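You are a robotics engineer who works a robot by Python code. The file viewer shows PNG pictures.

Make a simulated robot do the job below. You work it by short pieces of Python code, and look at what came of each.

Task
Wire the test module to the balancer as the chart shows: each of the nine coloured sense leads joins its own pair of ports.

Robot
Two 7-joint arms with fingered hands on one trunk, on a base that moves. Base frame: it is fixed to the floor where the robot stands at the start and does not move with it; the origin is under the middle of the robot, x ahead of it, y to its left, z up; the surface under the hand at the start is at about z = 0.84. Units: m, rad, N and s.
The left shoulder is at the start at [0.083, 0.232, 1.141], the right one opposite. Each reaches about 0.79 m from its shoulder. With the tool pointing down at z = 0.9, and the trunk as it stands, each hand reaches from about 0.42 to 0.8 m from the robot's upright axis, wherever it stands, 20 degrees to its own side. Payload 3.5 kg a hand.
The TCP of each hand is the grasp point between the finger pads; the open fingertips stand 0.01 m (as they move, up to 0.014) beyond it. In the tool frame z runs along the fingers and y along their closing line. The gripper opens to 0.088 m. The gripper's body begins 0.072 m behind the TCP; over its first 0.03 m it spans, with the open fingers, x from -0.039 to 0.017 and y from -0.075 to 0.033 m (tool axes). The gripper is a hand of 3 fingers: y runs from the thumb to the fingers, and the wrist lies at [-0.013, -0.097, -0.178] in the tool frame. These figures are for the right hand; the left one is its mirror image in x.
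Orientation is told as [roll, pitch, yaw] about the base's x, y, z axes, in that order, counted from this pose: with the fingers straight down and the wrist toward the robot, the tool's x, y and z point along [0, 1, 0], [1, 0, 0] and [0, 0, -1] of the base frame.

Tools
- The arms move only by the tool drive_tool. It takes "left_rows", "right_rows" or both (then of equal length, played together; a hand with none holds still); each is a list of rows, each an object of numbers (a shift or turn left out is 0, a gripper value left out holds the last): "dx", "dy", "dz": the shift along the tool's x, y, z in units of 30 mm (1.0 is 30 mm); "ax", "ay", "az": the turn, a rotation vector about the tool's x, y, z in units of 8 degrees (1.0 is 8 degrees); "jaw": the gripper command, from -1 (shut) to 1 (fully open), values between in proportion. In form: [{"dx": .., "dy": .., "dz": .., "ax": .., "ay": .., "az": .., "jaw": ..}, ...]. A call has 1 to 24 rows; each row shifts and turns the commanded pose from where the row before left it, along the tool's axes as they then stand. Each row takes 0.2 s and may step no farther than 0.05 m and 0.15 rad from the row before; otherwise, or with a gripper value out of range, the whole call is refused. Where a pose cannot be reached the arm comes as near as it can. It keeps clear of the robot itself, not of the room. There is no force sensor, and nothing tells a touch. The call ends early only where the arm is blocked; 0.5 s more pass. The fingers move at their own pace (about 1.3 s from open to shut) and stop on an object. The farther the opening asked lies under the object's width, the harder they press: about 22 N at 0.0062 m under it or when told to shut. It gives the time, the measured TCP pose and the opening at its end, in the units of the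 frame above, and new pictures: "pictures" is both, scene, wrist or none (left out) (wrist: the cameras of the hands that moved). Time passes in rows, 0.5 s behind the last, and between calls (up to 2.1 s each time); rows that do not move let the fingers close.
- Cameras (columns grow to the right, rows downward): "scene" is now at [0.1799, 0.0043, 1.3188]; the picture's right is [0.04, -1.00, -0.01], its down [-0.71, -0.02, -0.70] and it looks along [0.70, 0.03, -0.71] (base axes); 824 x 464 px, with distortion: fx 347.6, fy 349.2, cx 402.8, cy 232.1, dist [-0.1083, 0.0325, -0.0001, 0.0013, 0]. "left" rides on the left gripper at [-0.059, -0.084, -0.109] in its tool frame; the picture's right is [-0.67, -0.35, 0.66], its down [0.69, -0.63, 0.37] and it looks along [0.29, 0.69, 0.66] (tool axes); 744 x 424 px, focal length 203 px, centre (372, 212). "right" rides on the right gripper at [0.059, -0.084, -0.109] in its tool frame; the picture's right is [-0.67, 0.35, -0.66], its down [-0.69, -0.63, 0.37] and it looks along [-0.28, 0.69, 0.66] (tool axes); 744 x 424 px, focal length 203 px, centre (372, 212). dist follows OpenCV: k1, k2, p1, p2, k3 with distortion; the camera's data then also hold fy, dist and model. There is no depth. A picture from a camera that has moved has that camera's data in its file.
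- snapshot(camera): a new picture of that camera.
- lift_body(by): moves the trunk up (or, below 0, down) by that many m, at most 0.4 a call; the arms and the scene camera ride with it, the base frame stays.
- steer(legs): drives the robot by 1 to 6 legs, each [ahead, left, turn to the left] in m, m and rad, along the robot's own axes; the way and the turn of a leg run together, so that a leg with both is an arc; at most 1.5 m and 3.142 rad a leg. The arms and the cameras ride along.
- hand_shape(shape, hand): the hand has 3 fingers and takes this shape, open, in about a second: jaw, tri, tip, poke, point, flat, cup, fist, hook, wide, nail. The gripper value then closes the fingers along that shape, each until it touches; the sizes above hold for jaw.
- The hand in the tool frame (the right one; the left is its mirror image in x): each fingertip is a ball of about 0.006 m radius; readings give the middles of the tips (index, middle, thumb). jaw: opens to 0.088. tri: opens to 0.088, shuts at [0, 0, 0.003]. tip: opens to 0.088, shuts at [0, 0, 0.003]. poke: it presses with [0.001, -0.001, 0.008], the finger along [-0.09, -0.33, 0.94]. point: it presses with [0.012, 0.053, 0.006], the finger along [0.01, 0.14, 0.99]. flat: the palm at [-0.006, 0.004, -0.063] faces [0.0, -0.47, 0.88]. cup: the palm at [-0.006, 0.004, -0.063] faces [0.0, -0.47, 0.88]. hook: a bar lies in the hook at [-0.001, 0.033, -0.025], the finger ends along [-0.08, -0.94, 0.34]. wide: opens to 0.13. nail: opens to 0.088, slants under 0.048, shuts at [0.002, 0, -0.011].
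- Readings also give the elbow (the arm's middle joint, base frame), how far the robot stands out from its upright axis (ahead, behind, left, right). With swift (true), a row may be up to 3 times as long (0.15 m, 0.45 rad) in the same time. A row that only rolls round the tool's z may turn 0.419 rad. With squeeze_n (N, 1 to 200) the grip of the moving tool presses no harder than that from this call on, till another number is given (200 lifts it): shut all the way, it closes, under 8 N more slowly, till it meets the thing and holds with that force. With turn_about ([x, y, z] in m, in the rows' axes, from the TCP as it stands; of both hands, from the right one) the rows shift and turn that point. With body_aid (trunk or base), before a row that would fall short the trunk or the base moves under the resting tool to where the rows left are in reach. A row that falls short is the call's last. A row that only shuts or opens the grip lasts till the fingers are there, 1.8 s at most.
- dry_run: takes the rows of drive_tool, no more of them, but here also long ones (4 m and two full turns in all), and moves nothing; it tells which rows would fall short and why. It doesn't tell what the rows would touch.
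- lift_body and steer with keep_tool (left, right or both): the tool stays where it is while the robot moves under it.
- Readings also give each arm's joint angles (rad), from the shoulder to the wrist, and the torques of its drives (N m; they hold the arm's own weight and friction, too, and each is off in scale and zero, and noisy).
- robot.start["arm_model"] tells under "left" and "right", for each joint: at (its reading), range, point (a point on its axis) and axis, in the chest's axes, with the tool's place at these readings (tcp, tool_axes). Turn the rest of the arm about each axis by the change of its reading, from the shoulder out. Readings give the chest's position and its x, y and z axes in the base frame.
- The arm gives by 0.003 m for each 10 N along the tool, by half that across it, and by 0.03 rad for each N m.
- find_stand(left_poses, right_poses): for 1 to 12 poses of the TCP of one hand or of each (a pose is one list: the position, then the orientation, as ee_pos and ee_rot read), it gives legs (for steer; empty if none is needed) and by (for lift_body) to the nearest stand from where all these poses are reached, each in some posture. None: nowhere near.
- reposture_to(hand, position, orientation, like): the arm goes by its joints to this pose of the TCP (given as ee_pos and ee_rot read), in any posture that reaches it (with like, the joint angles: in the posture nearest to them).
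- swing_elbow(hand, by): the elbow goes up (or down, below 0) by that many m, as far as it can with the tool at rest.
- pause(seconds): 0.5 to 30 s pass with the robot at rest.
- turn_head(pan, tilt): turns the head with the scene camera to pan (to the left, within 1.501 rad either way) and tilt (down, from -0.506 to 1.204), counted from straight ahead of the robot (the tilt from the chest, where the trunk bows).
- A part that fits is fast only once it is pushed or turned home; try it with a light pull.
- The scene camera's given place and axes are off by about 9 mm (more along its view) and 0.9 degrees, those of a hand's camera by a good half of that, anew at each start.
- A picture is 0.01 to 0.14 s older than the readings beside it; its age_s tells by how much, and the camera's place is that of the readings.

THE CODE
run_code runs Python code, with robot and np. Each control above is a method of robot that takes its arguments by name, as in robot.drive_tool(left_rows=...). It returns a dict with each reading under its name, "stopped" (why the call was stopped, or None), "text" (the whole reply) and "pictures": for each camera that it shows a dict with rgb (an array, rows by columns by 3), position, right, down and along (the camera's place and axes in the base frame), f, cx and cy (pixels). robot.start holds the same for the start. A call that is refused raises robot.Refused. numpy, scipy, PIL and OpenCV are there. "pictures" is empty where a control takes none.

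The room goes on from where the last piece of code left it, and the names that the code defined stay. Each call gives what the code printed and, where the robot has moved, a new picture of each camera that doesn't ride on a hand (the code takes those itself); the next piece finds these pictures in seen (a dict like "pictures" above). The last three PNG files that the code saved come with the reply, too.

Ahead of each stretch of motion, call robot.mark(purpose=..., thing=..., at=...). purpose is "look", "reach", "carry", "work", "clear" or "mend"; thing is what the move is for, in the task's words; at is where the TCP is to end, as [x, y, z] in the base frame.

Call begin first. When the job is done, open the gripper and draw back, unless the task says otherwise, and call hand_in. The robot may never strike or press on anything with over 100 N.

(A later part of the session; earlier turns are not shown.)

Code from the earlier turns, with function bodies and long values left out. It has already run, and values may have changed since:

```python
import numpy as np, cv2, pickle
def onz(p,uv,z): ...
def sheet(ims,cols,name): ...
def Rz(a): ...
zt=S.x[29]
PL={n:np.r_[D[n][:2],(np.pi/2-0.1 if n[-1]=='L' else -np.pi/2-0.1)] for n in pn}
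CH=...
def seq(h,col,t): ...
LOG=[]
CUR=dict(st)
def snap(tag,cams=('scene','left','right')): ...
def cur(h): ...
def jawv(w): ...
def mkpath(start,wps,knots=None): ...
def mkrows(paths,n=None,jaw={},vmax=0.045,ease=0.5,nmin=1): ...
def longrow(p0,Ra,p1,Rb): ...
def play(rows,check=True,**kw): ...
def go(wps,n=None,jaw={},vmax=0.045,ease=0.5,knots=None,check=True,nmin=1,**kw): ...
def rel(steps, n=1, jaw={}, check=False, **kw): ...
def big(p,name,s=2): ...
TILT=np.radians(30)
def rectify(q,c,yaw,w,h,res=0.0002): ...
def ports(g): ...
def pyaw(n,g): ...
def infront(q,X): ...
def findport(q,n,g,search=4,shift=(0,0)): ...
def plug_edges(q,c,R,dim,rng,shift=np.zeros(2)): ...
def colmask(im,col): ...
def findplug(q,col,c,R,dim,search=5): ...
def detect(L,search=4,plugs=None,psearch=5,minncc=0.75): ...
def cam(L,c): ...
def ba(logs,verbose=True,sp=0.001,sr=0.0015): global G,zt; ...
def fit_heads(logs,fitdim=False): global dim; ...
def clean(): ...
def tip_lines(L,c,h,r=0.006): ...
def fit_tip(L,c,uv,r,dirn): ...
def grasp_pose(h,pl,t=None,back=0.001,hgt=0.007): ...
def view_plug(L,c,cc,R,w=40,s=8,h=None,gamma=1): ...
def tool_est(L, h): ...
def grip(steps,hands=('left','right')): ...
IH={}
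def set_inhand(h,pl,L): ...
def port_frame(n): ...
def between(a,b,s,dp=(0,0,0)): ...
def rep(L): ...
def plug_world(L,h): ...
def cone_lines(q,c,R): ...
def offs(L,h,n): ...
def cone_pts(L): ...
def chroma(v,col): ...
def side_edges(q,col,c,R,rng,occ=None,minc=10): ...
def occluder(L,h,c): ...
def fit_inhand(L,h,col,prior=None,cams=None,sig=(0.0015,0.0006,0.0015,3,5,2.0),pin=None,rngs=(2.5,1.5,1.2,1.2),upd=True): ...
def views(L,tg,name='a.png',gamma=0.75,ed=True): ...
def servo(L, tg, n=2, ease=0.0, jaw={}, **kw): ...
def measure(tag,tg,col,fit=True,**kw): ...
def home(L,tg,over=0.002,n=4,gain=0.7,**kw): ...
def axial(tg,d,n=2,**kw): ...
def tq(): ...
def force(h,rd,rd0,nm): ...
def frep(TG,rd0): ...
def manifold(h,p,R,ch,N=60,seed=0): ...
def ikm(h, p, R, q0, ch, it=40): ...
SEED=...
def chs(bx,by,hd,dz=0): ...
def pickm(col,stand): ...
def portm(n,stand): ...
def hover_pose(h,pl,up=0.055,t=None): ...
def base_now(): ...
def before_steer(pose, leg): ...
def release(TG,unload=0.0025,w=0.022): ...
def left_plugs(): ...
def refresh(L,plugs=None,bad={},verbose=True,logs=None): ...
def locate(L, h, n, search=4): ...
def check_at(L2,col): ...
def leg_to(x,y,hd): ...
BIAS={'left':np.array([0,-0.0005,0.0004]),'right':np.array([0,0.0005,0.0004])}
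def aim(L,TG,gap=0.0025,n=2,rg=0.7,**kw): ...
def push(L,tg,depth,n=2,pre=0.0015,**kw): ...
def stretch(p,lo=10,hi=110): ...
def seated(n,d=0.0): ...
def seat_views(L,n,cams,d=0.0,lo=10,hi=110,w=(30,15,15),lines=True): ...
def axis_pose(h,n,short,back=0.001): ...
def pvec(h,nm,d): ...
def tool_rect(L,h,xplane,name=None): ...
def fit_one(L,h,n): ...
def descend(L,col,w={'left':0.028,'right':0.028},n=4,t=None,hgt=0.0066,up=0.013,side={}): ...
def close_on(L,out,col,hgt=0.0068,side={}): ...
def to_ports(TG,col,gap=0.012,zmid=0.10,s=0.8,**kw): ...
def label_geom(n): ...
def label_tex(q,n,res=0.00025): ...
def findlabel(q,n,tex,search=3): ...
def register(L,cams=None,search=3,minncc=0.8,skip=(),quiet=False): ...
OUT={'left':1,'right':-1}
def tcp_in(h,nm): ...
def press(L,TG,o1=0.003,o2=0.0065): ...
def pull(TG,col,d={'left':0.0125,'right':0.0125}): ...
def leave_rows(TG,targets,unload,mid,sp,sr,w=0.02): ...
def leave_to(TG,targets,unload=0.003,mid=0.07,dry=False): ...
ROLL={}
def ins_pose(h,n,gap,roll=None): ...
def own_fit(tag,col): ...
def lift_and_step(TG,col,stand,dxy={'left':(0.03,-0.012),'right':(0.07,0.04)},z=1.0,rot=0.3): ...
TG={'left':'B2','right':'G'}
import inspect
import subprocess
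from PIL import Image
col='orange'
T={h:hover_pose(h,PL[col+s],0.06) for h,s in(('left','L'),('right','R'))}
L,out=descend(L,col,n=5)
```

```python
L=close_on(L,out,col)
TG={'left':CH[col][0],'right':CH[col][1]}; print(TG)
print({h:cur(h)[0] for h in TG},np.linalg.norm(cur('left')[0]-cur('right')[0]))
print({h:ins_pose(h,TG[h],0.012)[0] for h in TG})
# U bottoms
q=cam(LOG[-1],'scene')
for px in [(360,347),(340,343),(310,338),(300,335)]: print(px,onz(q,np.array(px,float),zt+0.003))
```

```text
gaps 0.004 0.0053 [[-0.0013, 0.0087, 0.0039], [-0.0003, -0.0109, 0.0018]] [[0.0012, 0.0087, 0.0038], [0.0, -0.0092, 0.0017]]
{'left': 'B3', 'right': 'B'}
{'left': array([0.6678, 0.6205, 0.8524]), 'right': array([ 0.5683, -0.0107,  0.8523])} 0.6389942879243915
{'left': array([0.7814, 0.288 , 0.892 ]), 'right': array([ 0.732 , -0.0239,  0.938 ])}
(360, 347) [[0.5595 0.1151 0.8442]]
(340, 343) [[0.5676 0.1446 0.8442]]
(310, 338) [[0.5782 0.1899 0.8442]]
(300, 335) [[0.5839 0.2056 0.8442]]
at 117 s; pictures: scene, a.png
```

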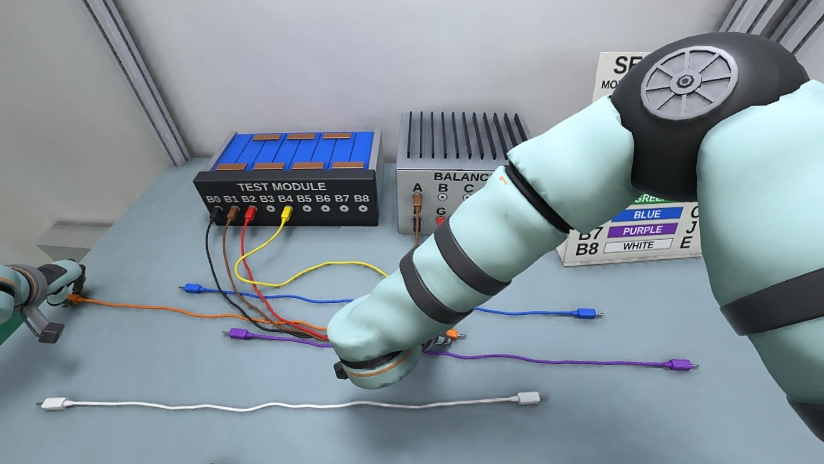

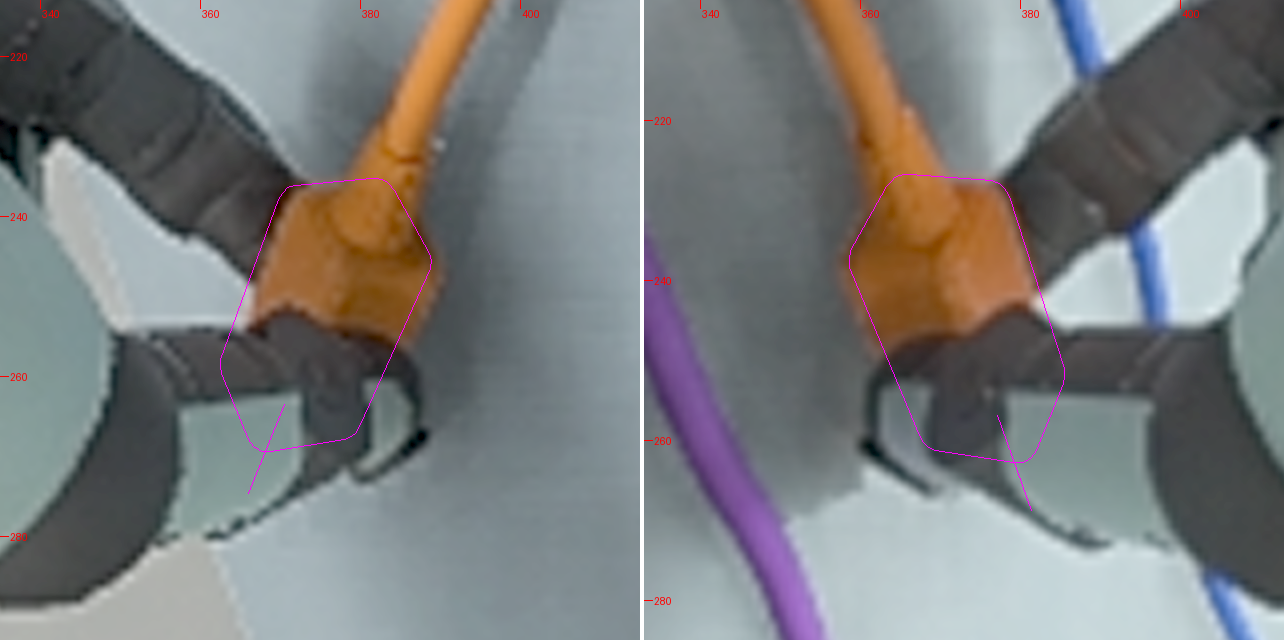

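```python
def free_rows(TG,apex,rot=0.3,vmax=0.035,mid=(0.5,0.3)):
    A={h:cur(h) for h in TG}; B={h:ins_pose(h,TG[h],0.012) for h in TG}; P={}
    for h in TG:
        a=A[h][0]; e=np.array(apex[h]); 
        m=np.r_[a[:2]+(e[:2]-a[:2])*mid[0],a[2]+(e[2]-a[2])*mid[1]+0.015]
        P[h]=mkpath(A[h],[(a+[-0.004,-0.003*OUT[h],0.03],A[h][1]),(m,between(A[h],B[h],rot*0.35)[1]),(e,between(A[h],B[h],rot)[1])],[0,0.2,0.55,1])
    d=[np.linalg.norm(P['left'](s)[0]-P['right'](s)[0]) for s in np.linspace(0,1,11)]; print('dist',np.round(d,3))
    return mkrows(P,vmax=vmax,ease=0.6)
for ap in [{'left':(0.565,0.53,1.03),'right':(0.485,-0.085,1.03)},{'left':(0.565,0.49,1.03),'right':(0.485,-0.125,1.03)}]:
    rows=free_rows(TG,ap); print(len(rows['left_rows']),robot.dry_run(**rows)['text'][:600])
```

```text
dist [0.639 0.636 0.633 0.631 0.631 0.63  0.629 0.627 0.625 0.623 0.62 ]
10 right hand would fall short: row 9, 10 (row 9: joint 1, 4 at its end (1 is at the shoulder); short by 0.018 m and 0.035 rad; the last pose is in reach with the trunk moved by 0.1 m; with body_aid the robot looks for a place from which the rows are in reach)
left fingertips at the last pose, as now bent (base frame): [[0.573, 0.526, 1.025], [0.554, 0.516, 1.075], [0.557, 0.537, 1.027]]
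right fingertips at the last pose, as now bent (base frame): [[0.495, -0.082, 1.026], [0.478, -0.068, 1.074], [0.477, -0.088, 1.028]]
dist [0.639 0.636 0.633 0.631 0.631 0.63  0.629 0.627 0.625 0.623 0.62 ]
11 right hand would fall short: row 9, 10, 11 (row 9: joint 4 at its end (1 is at the shoulder); short by 0.026 m and 0.07 rad; the last pose is in reach with the trunk moved by -0.05 m; with body_aid the robot looks for a place from which the rows are in reach)
left fingertips at the last pose, as now bent (base frame): [[0.573, 0.486, 1.025], [0.554, 0.476, 1.075], [0.557, 0.497, 1.027]]
right fingertips at the last pose, as now bent (base frame): [[0.496, -0.122, 1.026], [0.478, -0.108, 1.074], [0.478, -0.128, 1.028]]
at 117 s; pictures: scene
```

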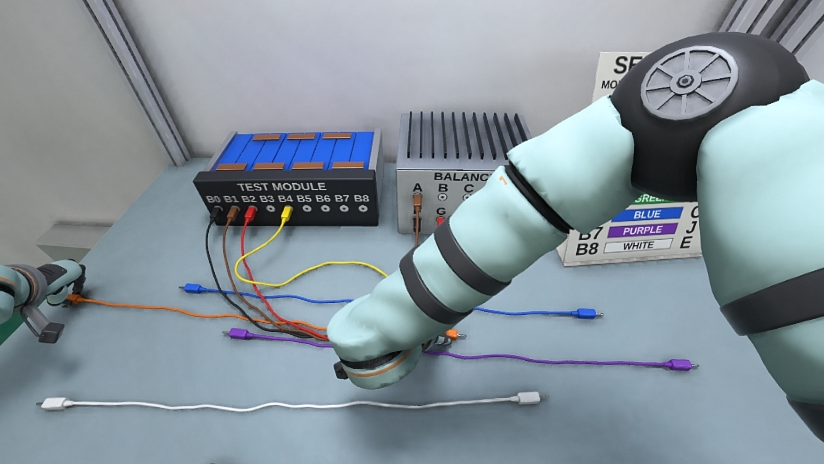

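```python
for rot in (0.15,0.3,0.45):
  for ap in [{'left':(0.54,0.59,1.02),'right':(0.495,-0.03,1.02)},{'left':(0.54,0.57,1.02),'right':(0.50,-0.05,1.02)},{'left':(0.54,0.56,1.05),'right':(0.51,-0.065,1.05)},{'left':(0.54,0.59,0.99),'right':(0.485,-0.03,0.99)}]:
    rows=free_rows(TG,ap,rot); print(rot,ap,len(rows['left_rows']),robot.dry_run(**rows)['text'].split('\n')[0][:170])
```

```text
dist [0.639 0.636 0.633 0.632 0.631 0.63  0.629 0.627 0.626 0.624 0.622]
0.15 {'left': (0.54, 0.59, 1.02), 'right': (0.495, -0.03, 1.02)} 9 every row is in reach
dist [0.639 0.636 0.633 0.631 0.631 0.63  0.629 0.627 0.625 0.623 0.621]
0.15 {'left': (0.54, 0.57, 1.02), 'right': (0.5, -0.05, 1.02)} 9 every row is in reach
dist [0.639 0.636 0.633 0.632 0.632 0.632 0.631 0.63  0.629 0.627 0.626]
0.15 {'left': (0.54, 0.56, 1.05), 'right': (0.51, -0.065, 1.05)} 11 every row is in reach
dist [0.639 0.636 0.633 0.632 0.631 0.631 0.63  0.628 0.627 0.625 0.622]
0.15 {'left': (0.54, 0.59, 0.99), 'right': (0.485, -0.03, 0.99)} 9 every row is in reach
dist [0.639 0.636 0.633 0.632 0.631 0.63  0.629 0.627 0.626 0.624 0.622]
0.3 {'left': (0.54, 0.59, 1.02), 'right': (0.495, -0.03, 1.02)} 9 every row is in reach
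dist [0.639 0.636 0.633 0.631 0.631 0.63  0.629 0.627 0.625 0.623 0.621]
0.3 {'left': (0.54, 0.57, 1.02), 'right': (0.5, -0.05, 1.02)} 9 every row is in reach
dist [0.639 0.636 0.633 0.632 0.632 0.632 0.631 0.63  0.629 0.627 0.626]
0.3 {'left': (0.54, 0.56, 1.05), 'right': (0.51, -0.065, 1.05)} 11 every row is in reach
dist [0.639 0.636 0.633 0.632 0.631 0.631 0.63  0.628 0.627 0.625 0.622]
0.3 {'left': (0.54, 0.59, 0.99), 'right': (0.485, -0.03, 0.99)} 9 every row is in reach
dist [0.639 0.636 0.633 0.632 0.631 0.63  0.629 0.627 0.626 0.624 0.622]
0.45 {'left': (0.54, 0.59, 1.02), 'right': (0.495, -0.03, 1.02)} 10 right hand would fall short: row 10 (row 10: joint 1, 4 at its end (1 is at the shoulder); short by 0.004 m and 0.017 rad; the last pose is in reach with the trunk moved 
dist [0.639 0.636 0.633 0.631 0.631 0.63  0.629 0.627 0.625 0.623 0.621]
0.45 {'left': (0.54, 0.57, 1.02), 'right': (0.5, -0.05, 1.02)} 10 right hand would fall short: row 9, 10 (row 9: joint 4 at its end (1 is at the shoulder); short by 0.009 m and 0.035 rad; the last pose is in reach with the trunk moved b
dist [0.639 0.636 0.633 0.632 0.632 0.632 0.631 0.63  0.629 0.627 0.626]
0.45 {'left': (0.54, 0.56, 1.05), 'right': (0.51, -0.065, 1.05)} 11 right hand would fall short: row 11 (row 11: joint 1, 4 at its end (1 is at the shoulder); short by 0.017 m and 0.052 rad; the last pose is in reach with the trunk moved 
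dist [0.639 0.636 0.633 0.632 0.631 0.631 0.63  0.628 0.627 0.625 0.622]
0.45 {'left': (0.54, 0.59, 0.99), 'right': (0.485, -0.03, 0.99)} 10 right hand would fall short: row 9, 10 (row 9: joint 4 at its end (1 is at the shoulder); short by 0.006 m and 0.035 rad; the last pose is in reach with the trunk moved b
at 117 s; pictures: scene
```

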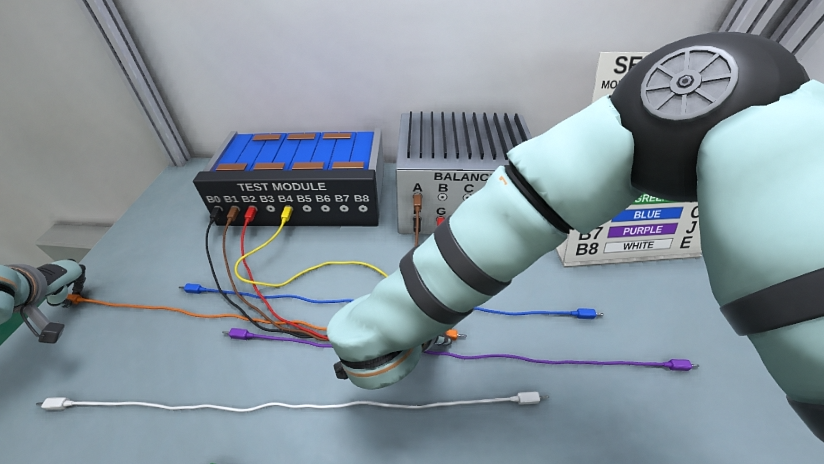

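```python
rows=free_rows(TG,{'left':(0.54,0.575,1.025),'right':(0.498,-0.047,1.025)},0.25,vmax=0.03)
robot.mark(purpose='carry',thing='orange sense lead to B3 and B',at=[float(v) for v in ins_pose('left',TG['left'],0.012)[0]])
play(rows); L=own_fit('carry '+col,col)
def trio(L,name='a.png'):
    sheet([Image.fromarray(L['pics'][c]['rgb']).resize((930,530),Image.LANCZOS) for c in('left','right')],2,name)
trio(L)
```

```text
dist [0.639 0.636 0.633 0.632 0.631 0.631 0.63  0.629 0.627 0.625 0.623]
left fit d(mm) [-1.19  0.93 -0.41] roll,pitch-down,yaw [ 0.1 -0.6 -0.2] tip sd [0.75 0.64] {'left': [69, 21]}
right fit d(mm) [-1.12 -1.21  0.49] roll,pitch-down,yaw [ 0.3 -1.8  0.5] tip sd [0.76 0.61] {'right': [69, 24]}
at 121 s; pictures: scene, a.png
```

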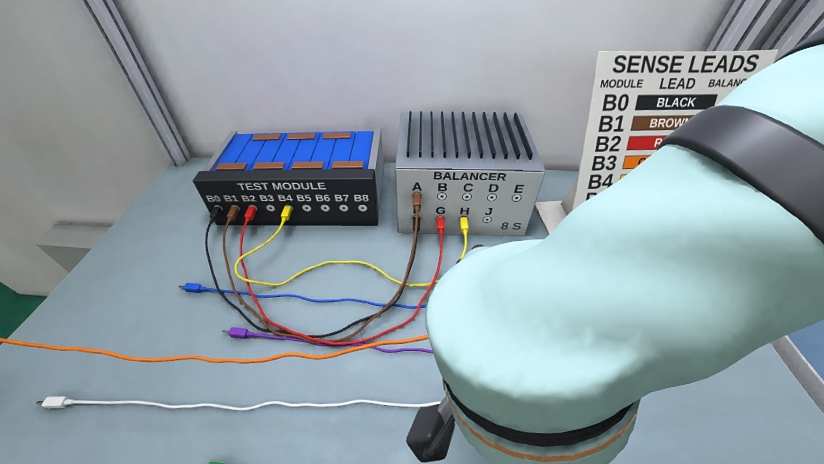

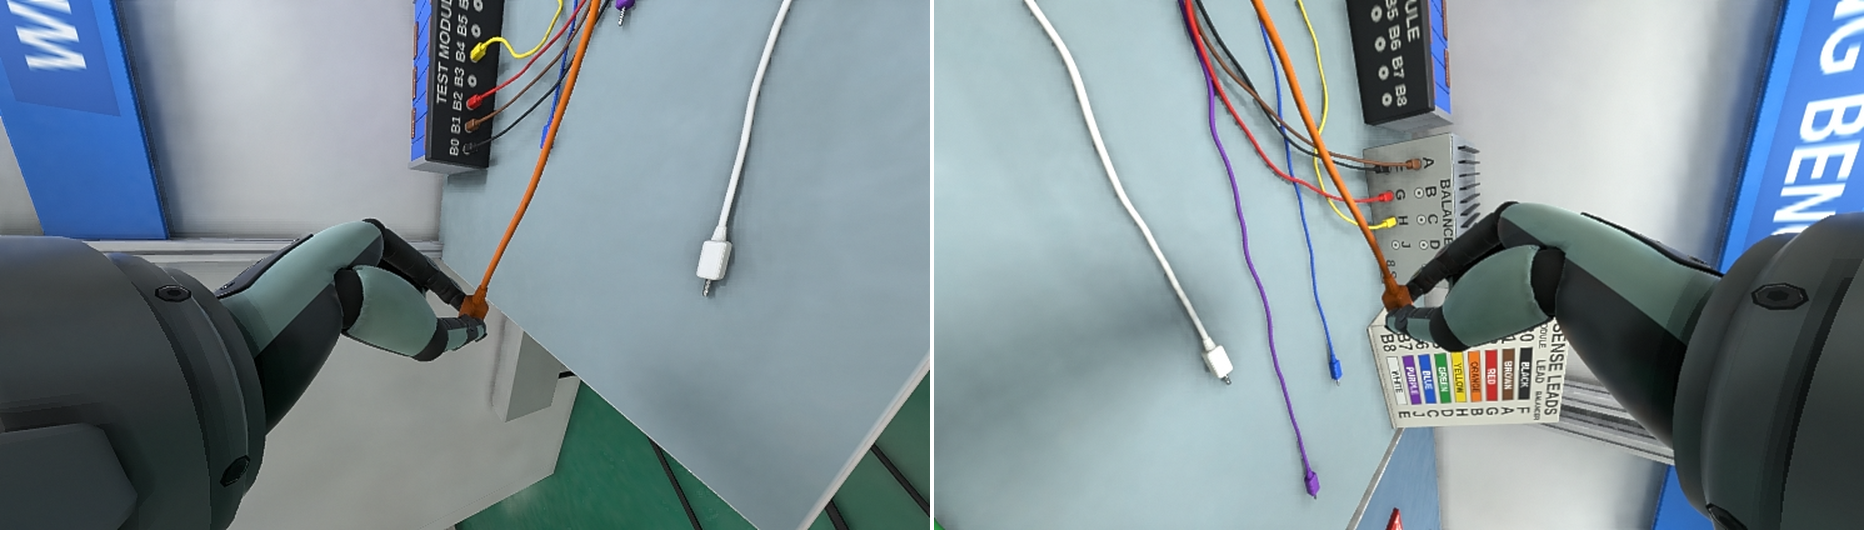

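```python
L=to_ports(TG,col,zmid=0.09,s=0.85)
```

```text
left rows 14 err mm [1.3 2.2 0.9] deg [-0.44  0.27  0.14] gap 0.0037
right rows 14 err mm [ 0.7 -0.3  1.9] deg [-0.58  0.03 -0.08] gap 0.0053
 reg scene [ 0.1 -0.1  0.6  0.   0.2 -0.6] B5:0.0 B6:0.0 B7:0.1 B8:0.0 J:0.0 | B4:0.0 B5:0.1 B6:0.1 B7:0.3 B8:0.0 A:0.0 H:0.2 J:0.1
 reg left [ 0.7 -0.8  1.1  0.1  0.  -0. ] B3:0.5 B7:0.1 B8:0.1 | B2:0.1 B8:0.5 A:0.2 B:0.1 C:0.1 D:0.1 F:0.0 G:0.0 J:0.1
 reg right [-0.2 -1.4  1.  -0.8 -0.2  0.2] B5:0.0 B6:0.1 B7:0.1 B8:0.4 B:0.0 C:0.1 J:0.0 | B1:0.0 B2:0.0 B3:0.2 B4:0.1 B5:0.0 B6:0.1 B7:0.2 B8:0.5 C:0.2 G:0.0 H:0.1 J:0.2
left fit d(mm) [ 0.65 -0.55 -0.53] roll,pitch-down,yaw [-0.  -3.   2.3] tip sd [0.64 0.5 ] {'scene': [17, 7], 'left': [72, 24], 'right': [22, 13]}
left B3 tip (in,left,up) mm [-10.59   1.88   0.56] yaw,pitch-up deg [2.41 2.76]
right fit d(mm) [ 0.32  0.63 -0.8 ] roll,pitch-down,yaw [-1.4 -3.9  1.1] tip sd [0.53 0.38] {'scene': [22, 2], 'left': [54, 20], 'right': [68, 25]}
right B tip (in,left,up) mm [-11.47   2.21   2.22] yaw,pitch-up deg [1.04 3.92]
at 125 s; pictures: scene, a.png
```

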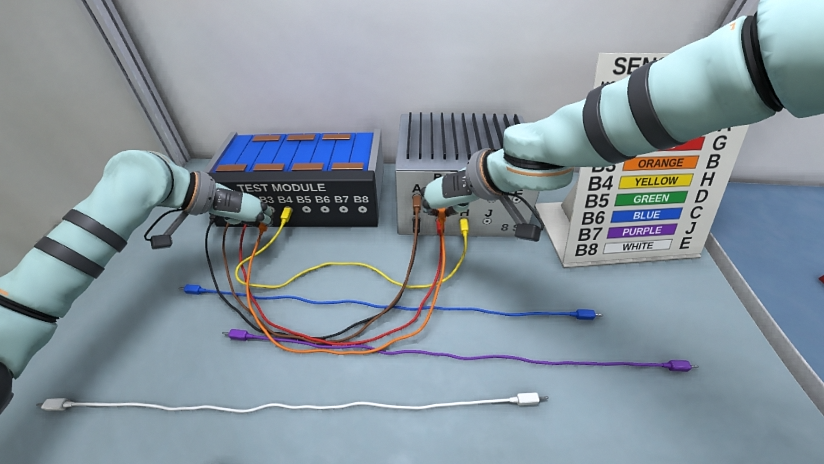

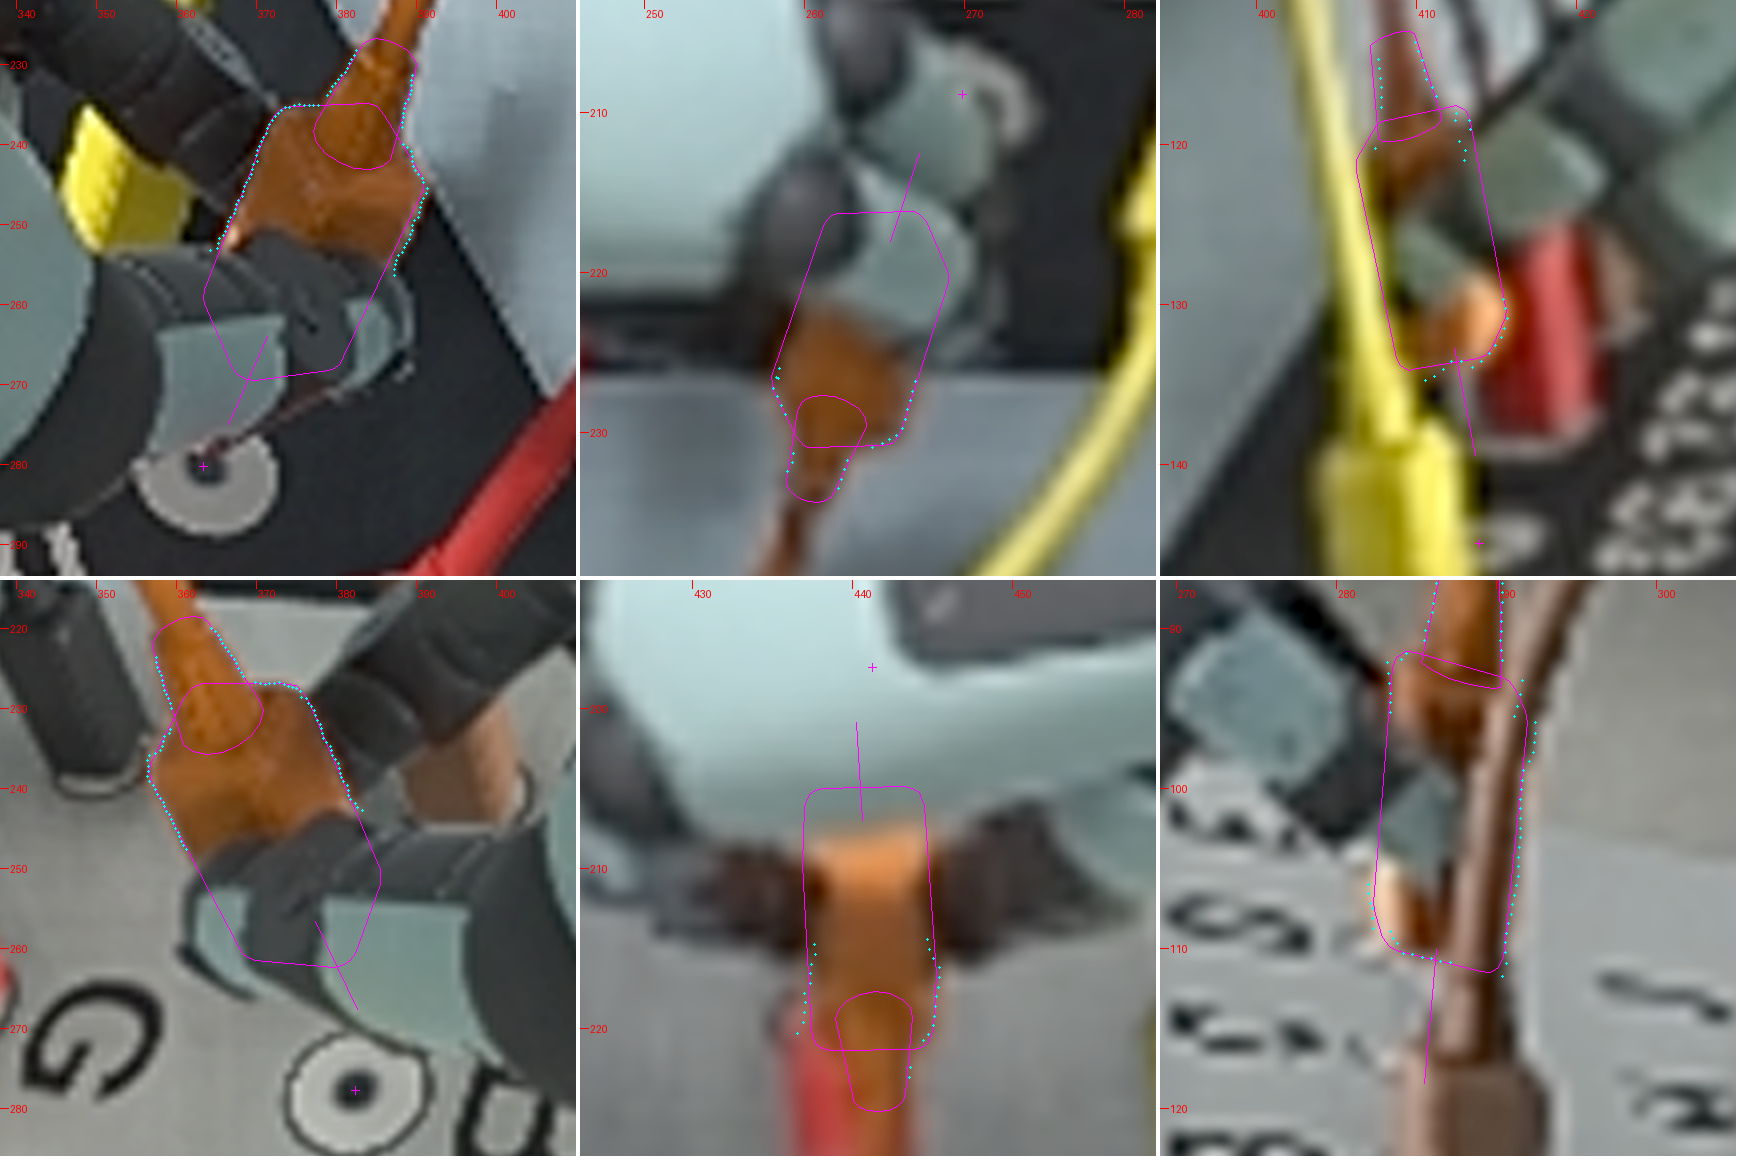

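```python
robot.mark(purpose='work',thing='plug the orange sense lead into B3 and B',at=[float(v) for v in ins_pose('left',TG['left'],-0.0135)[0]])
IH0=dict(IH); aim(L,TG,gap=0.003,n=2,rg=0.7); L=measure('near '+col,TG,col,skip=tuple(TG.values()))
```

```text
reg scene [-0.2 -0.1  0.7 -0.  -0.1 -1. ] B5:0.0 B6:0.0 B7:0.0 B8:0.1 D:0.0 J:0.0 | B4:0.1 B5:0.1 B6:0.1 B7:0.2 B8:0.0 A:0.1 H:0.0 J:0.1
 reg left [ 0.4  1.  -1.   0.3  0.2  0.7] B7:0.1 B8:0.1 | B2:0.0 B8:0.3 A:0.1 B:0.2 C:0.2 F:0.1 G:0.2 J:0.2
 reg right [-0.4 -0.8  1.7 -0.9  0.1  0.4] B5:0.1 B6:0.1 B7:0.1 B8:0.3 C:0.1 J:0.0 | B2:0.1 B3:0.3 B4:0.1 B5:0.0 B6:0.1 B7:0.1 B8:0.2 C:0.1 G:0.1 H:0.1 J:0.2
left fit d(mm) [-0.11 -0.14 -0.18] roll,pitch-down,yaw [-2.7 -0.3  0.2] tip sd [0.66 0.54] {'scene': [19, 6], 'left': [72, 25], 'right': [23, 12]}
left B3 tip (in,left,up) mm [-3.34  0.03  0.72] yaw,pitch-up deg [0.9  1.04]
right fit d(mm) [0.01 0.01 0.1 ] roll,pitch-down,yaw [-1.4 -0.3  0.4] tip sd [0.59 0.41] {'scene': [20, 2], 'left': [48, 20], 'right': [70, 25]}
right B tip (in,left,up) mm [-2.64  1.9   0.57] yaw,pitch-up deg [0.87 1.59]
at 126 s; pictures: scene, a.png
```

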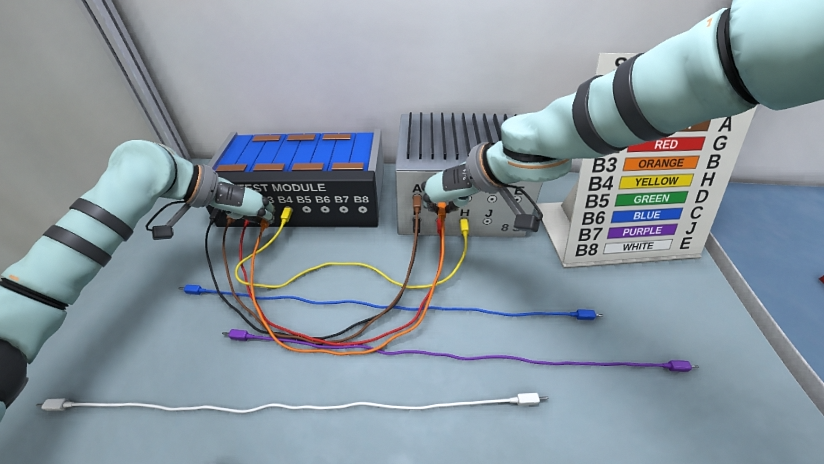

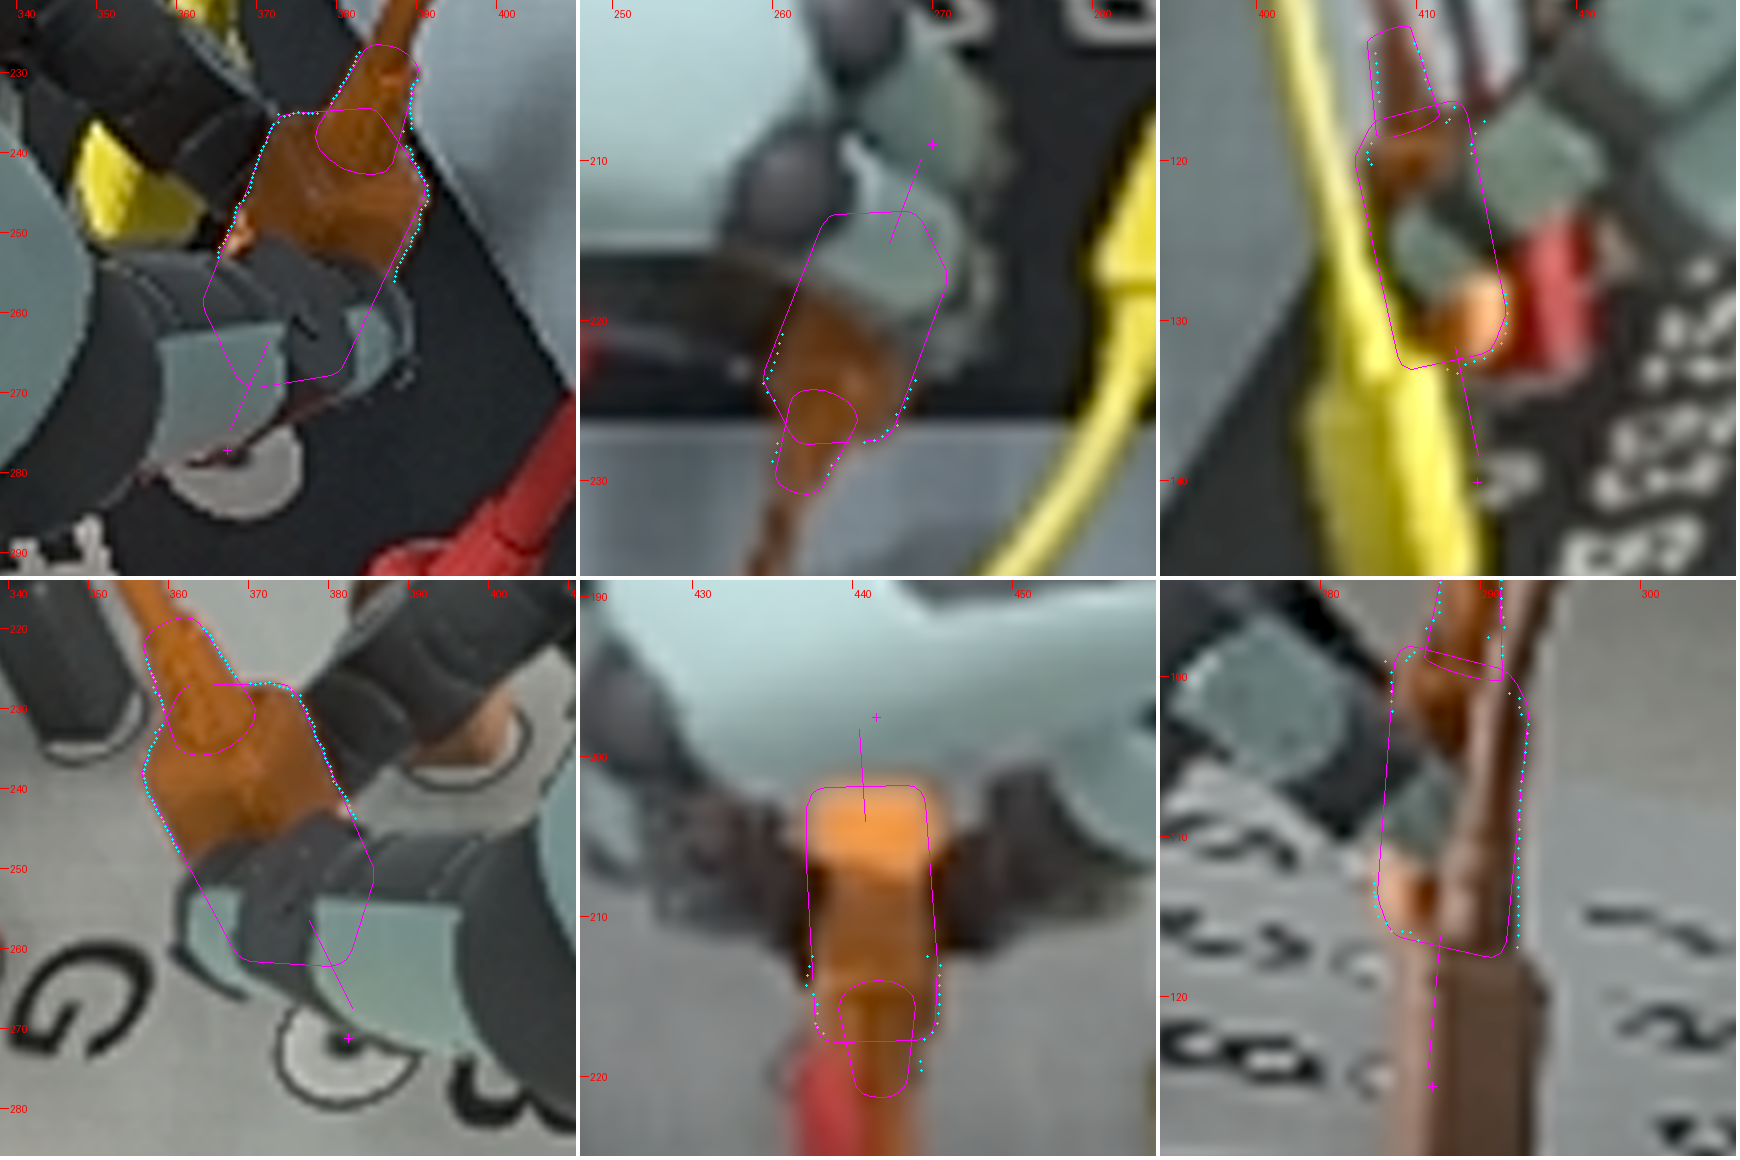

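```python
RD0=dict(CUR); IH0=dict(IH); push(L,TG,0.005,n=3); frep(TG,RD0); L=measure('in '+col,TG,col,skip=tuple(TG.values()),quiet=True)
```

```text
left F [ 2.1 -0.2 -0.9] tcp [-26.3  -1.1   5.5] gap 0.0039
right F [ 1.3 -0.8  0. ] tcp [-26.7  -0.2   4.1] gap 0.0053
left fit d(mm) [-0.76  0.23 -0.01] roll,pitch-down,yaw [-0.7  0.2  1.1] tip sd [0.68 0.59] {'scene': [19, 6], 'left': [71, 26], 'right': [20, 12]}
left B3 tip (in,left,up) mm [ 2.44 -0.11  0.98] yaw,pitch-up deg [2.   0.92]
right fit d(mm) [-0.15  0.14 -0.1 ] roll,pitch-down,yaw [ 0.3 -0.6 -0.5] tip sd [0.63 0.45] {'scene': [20, 4], 'left': [47, 19], 'right': [68, 25]}
right B tip (in,left,up) mm [2.45 0.44 0.67] yaw,pitch-up deg [0.41 2.26]
at 127 s; pictures: scene, a.png
```

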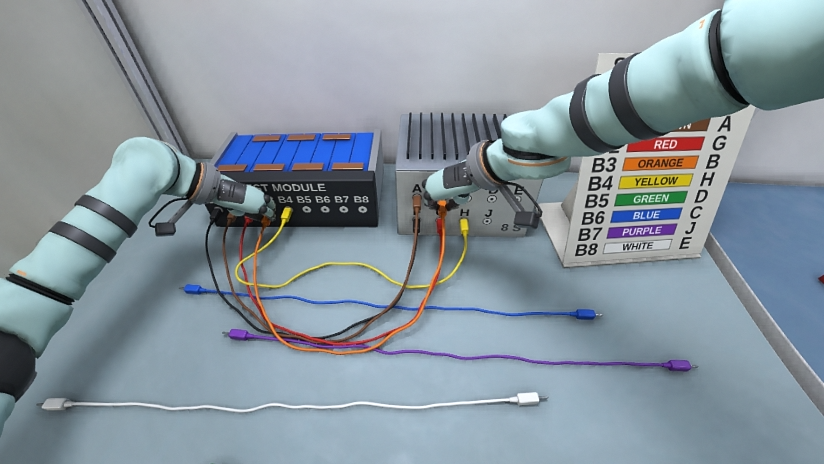

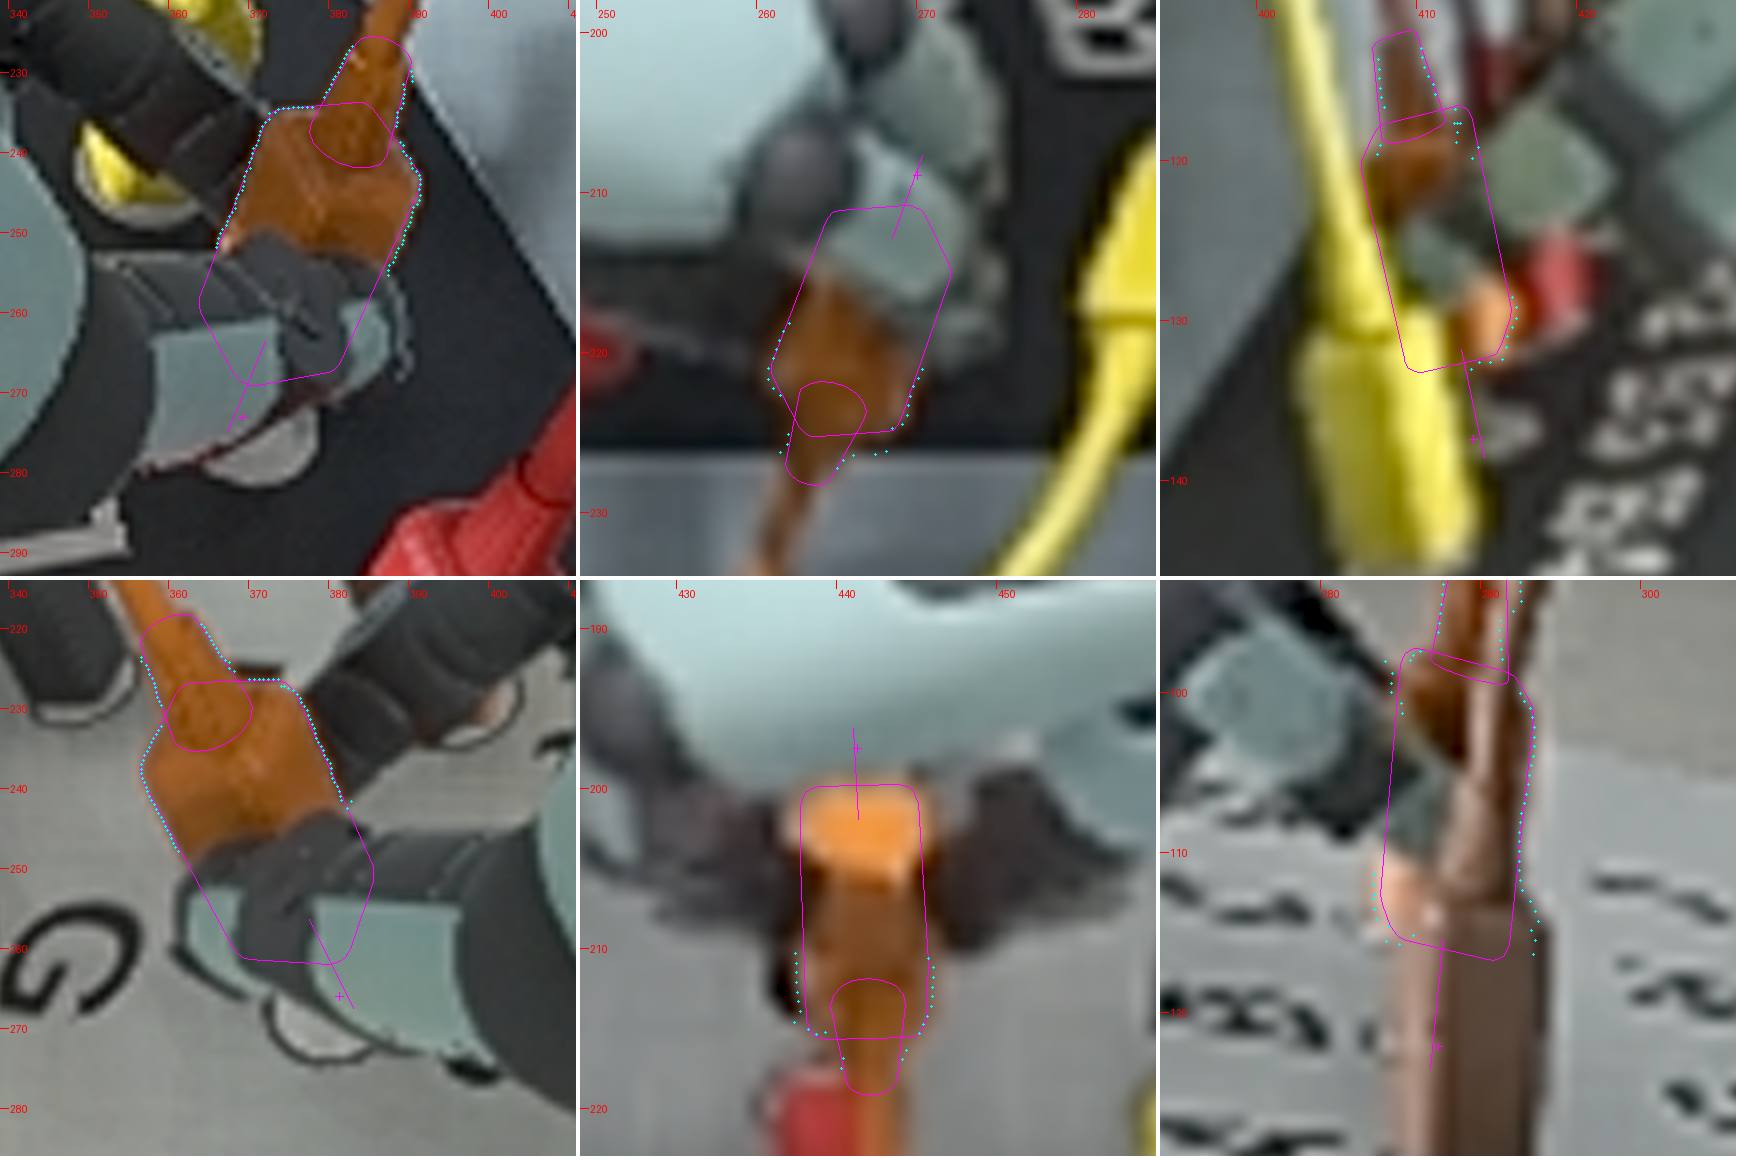

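```python
ok=press(L,TG); print(ok); L=measure('home '+col,TG,col,skip=tuple(TG.values()),quiet=True)
```

```text
left F [5.7 1.4 0.2] tcp [-15.4  -0.    4.4] gap 0.0041
right F [ 7.8 -4.3  1.4] tcp [-13.3   0.1   4.1] gap 0.0053
   left lat err [0.2 0.3] thumb -0.0013
   right lat err [-0.2 -0.2] thumb -0.0007
left F [13.4  3.5  0.3] tcp [-11.6   0.3   5.1] gap 0.0041
right F [13.4 -4.4  2.5] tcp [-12.1   0.1   6.1] gap 0.0054
   lat err {'left': array([-0.2, -0.4]), 'right': array([-0.1, -2.2])} thumbs [-0.0042, -0.0027]
True
left fit d(mm) [-3.98  0.19 -0.49] roll,pitch-down,yaw [-0.1  1.1 -1. ] tip sd [0.63 0.58] {'scene': [26, 5], 'left': [76, 25], 'right': [16, 12]}
left B3 tip (in,left,up) mm [13.28 -0.46  0.1 ] yaw,pitch-up deg [-0.38 -0.13]
right fit d(mm) [-3.04  0.46 -0.84] roll,pitch-down,yaw [ 1.3  0.9 -1.7] tip sd [0.67 0.49] {'scene': [25, 3], 'left': [47, 19], 'right': [74, 27]}
right B tip (in,left,up) mm [13.95 -0.22  0.46] yaw,pitch-up deg [-0.42  0.63]
at 129 s; pictures: scene, a.png
```

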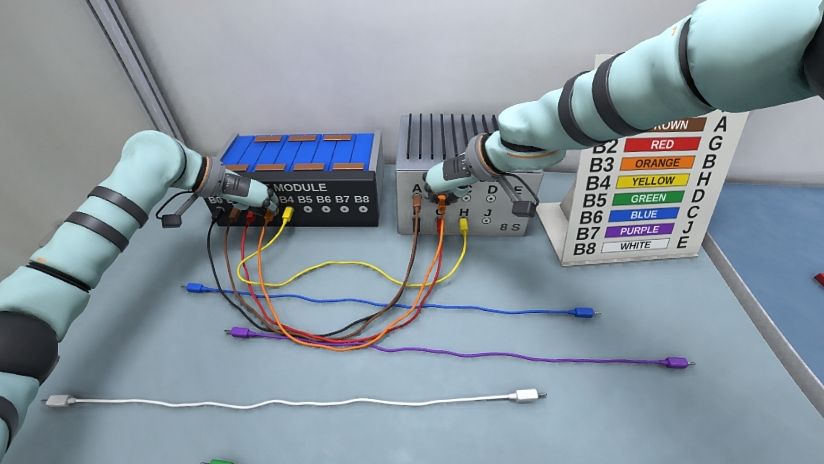

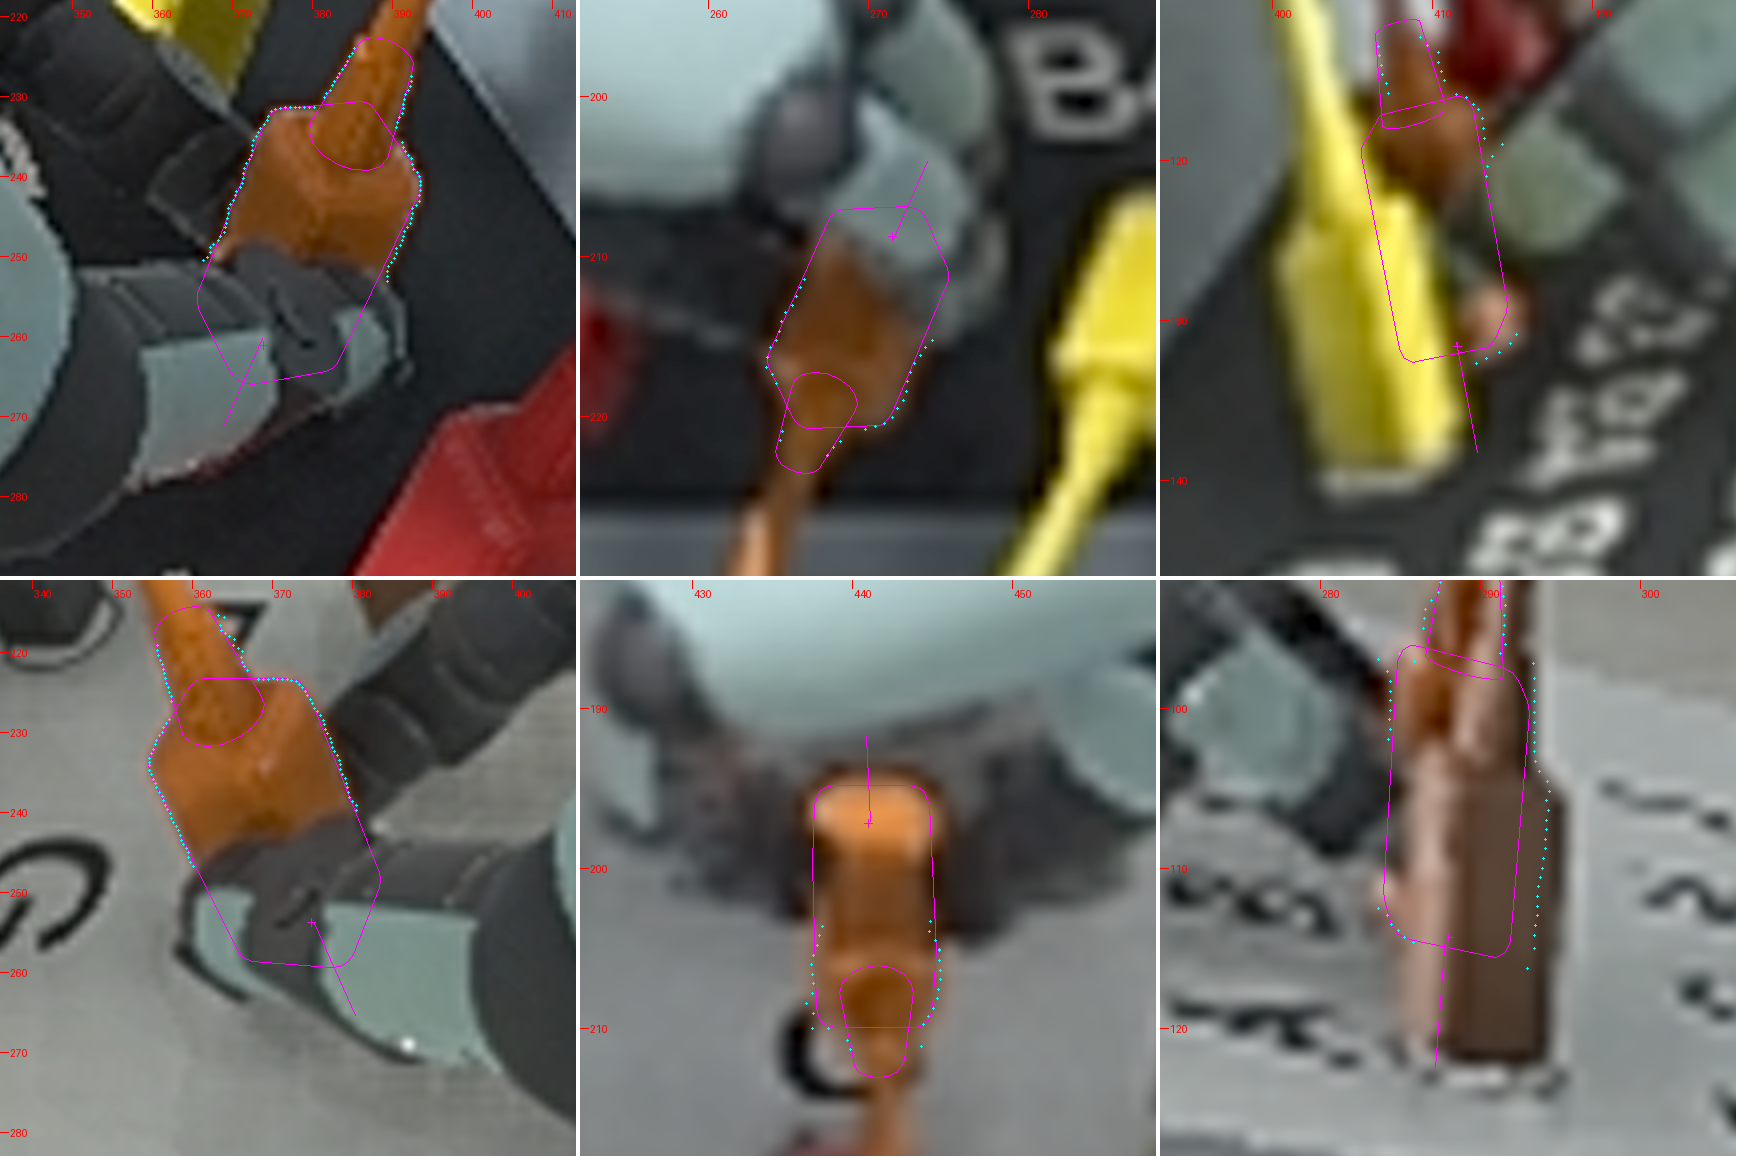

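```python
L=pull(TG,col,d={'left':0.0155,'right':0.0155})
q=cam(L,'scene')
big(L['pics']['scene'],'b.png',2)
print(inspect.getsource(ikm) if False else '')
def marg(h,pose,stand):
    best=(-2,0)
    for sd in ([SEED[h][0]]+([np.array(SEED['left'][0])*[1,1,1,1,-1,-1,-1]] if h=='right' else [])+[np.array(CUR[h+'_joint_pos'])] if h+'_joint_pos' in CUR else [SEED[h][0]]):
        q_,m,j=ikm(h,pose[0],pose[1],sd,chs(*stand),25); best=max(best,(round(float(m),2),int(j)))
    return best
print([k for k in CUR if 'joint' in k])
for bx in (0.08,0.06,0.04,0.02,0.0):
    st=(bx,0.067,-0.099); o=[]
    for h,s,ap in(('left','L',(0.52,0.43,1.02)),('right','R',(0.45,-0.19,1.02))):
        g=grasp_pose(h,PL['blue'+s]); B=ins_pose(h,CH['blue'][0 if h=='left' else 1],0.012)
        o.append(marg(h,(np.array(ap),between(g,B,0.25)[1]),st))
    print(bx,pickm('blue',st),o)
print('orange ref',marg('right',(np.array([0.498,-0.047,1.025]),between(grasp_pose('right',PL['orangeR']),ins_pose('right','B',0.012),0.25)[1]),(0.144,0.067,-0.099)))
```

```text
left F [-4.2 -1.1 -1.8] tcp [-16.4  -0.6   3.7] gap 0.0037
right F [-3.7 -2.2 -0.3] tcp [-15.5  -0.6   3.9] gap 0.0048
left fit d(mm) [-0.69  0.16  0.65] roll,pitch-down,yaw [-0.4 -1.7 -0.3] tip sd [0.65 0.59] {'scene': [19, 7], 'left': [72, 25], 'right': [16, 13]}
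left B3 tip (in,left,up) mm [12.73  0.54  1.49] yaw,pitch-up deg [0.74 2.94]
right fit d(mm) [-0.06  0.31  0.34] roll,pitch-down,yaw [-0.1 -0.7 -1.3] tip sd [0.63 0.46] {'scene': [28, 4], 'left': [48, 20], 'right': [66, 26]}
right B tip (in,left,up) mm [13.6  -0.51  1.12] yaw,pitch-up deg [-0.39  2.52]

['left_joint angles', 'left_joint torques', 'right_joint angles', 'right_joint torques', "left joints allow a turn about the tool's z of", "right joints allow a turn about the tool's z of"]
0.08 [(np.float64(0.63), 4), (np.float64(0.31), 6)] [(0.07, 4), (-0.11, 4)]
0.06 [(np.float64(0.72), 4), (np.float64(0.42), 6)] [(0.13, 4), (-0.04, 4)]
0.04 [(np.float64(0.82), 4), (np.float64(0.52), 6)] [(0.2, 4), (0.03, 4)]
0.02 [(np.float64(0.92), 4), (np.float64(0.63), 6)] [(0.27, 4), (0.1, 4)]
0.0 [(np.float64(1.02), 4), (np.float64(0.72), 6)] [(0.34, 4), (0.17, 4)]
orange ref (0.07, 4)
at 130 s; pictures: scene, a.png, b.png
```

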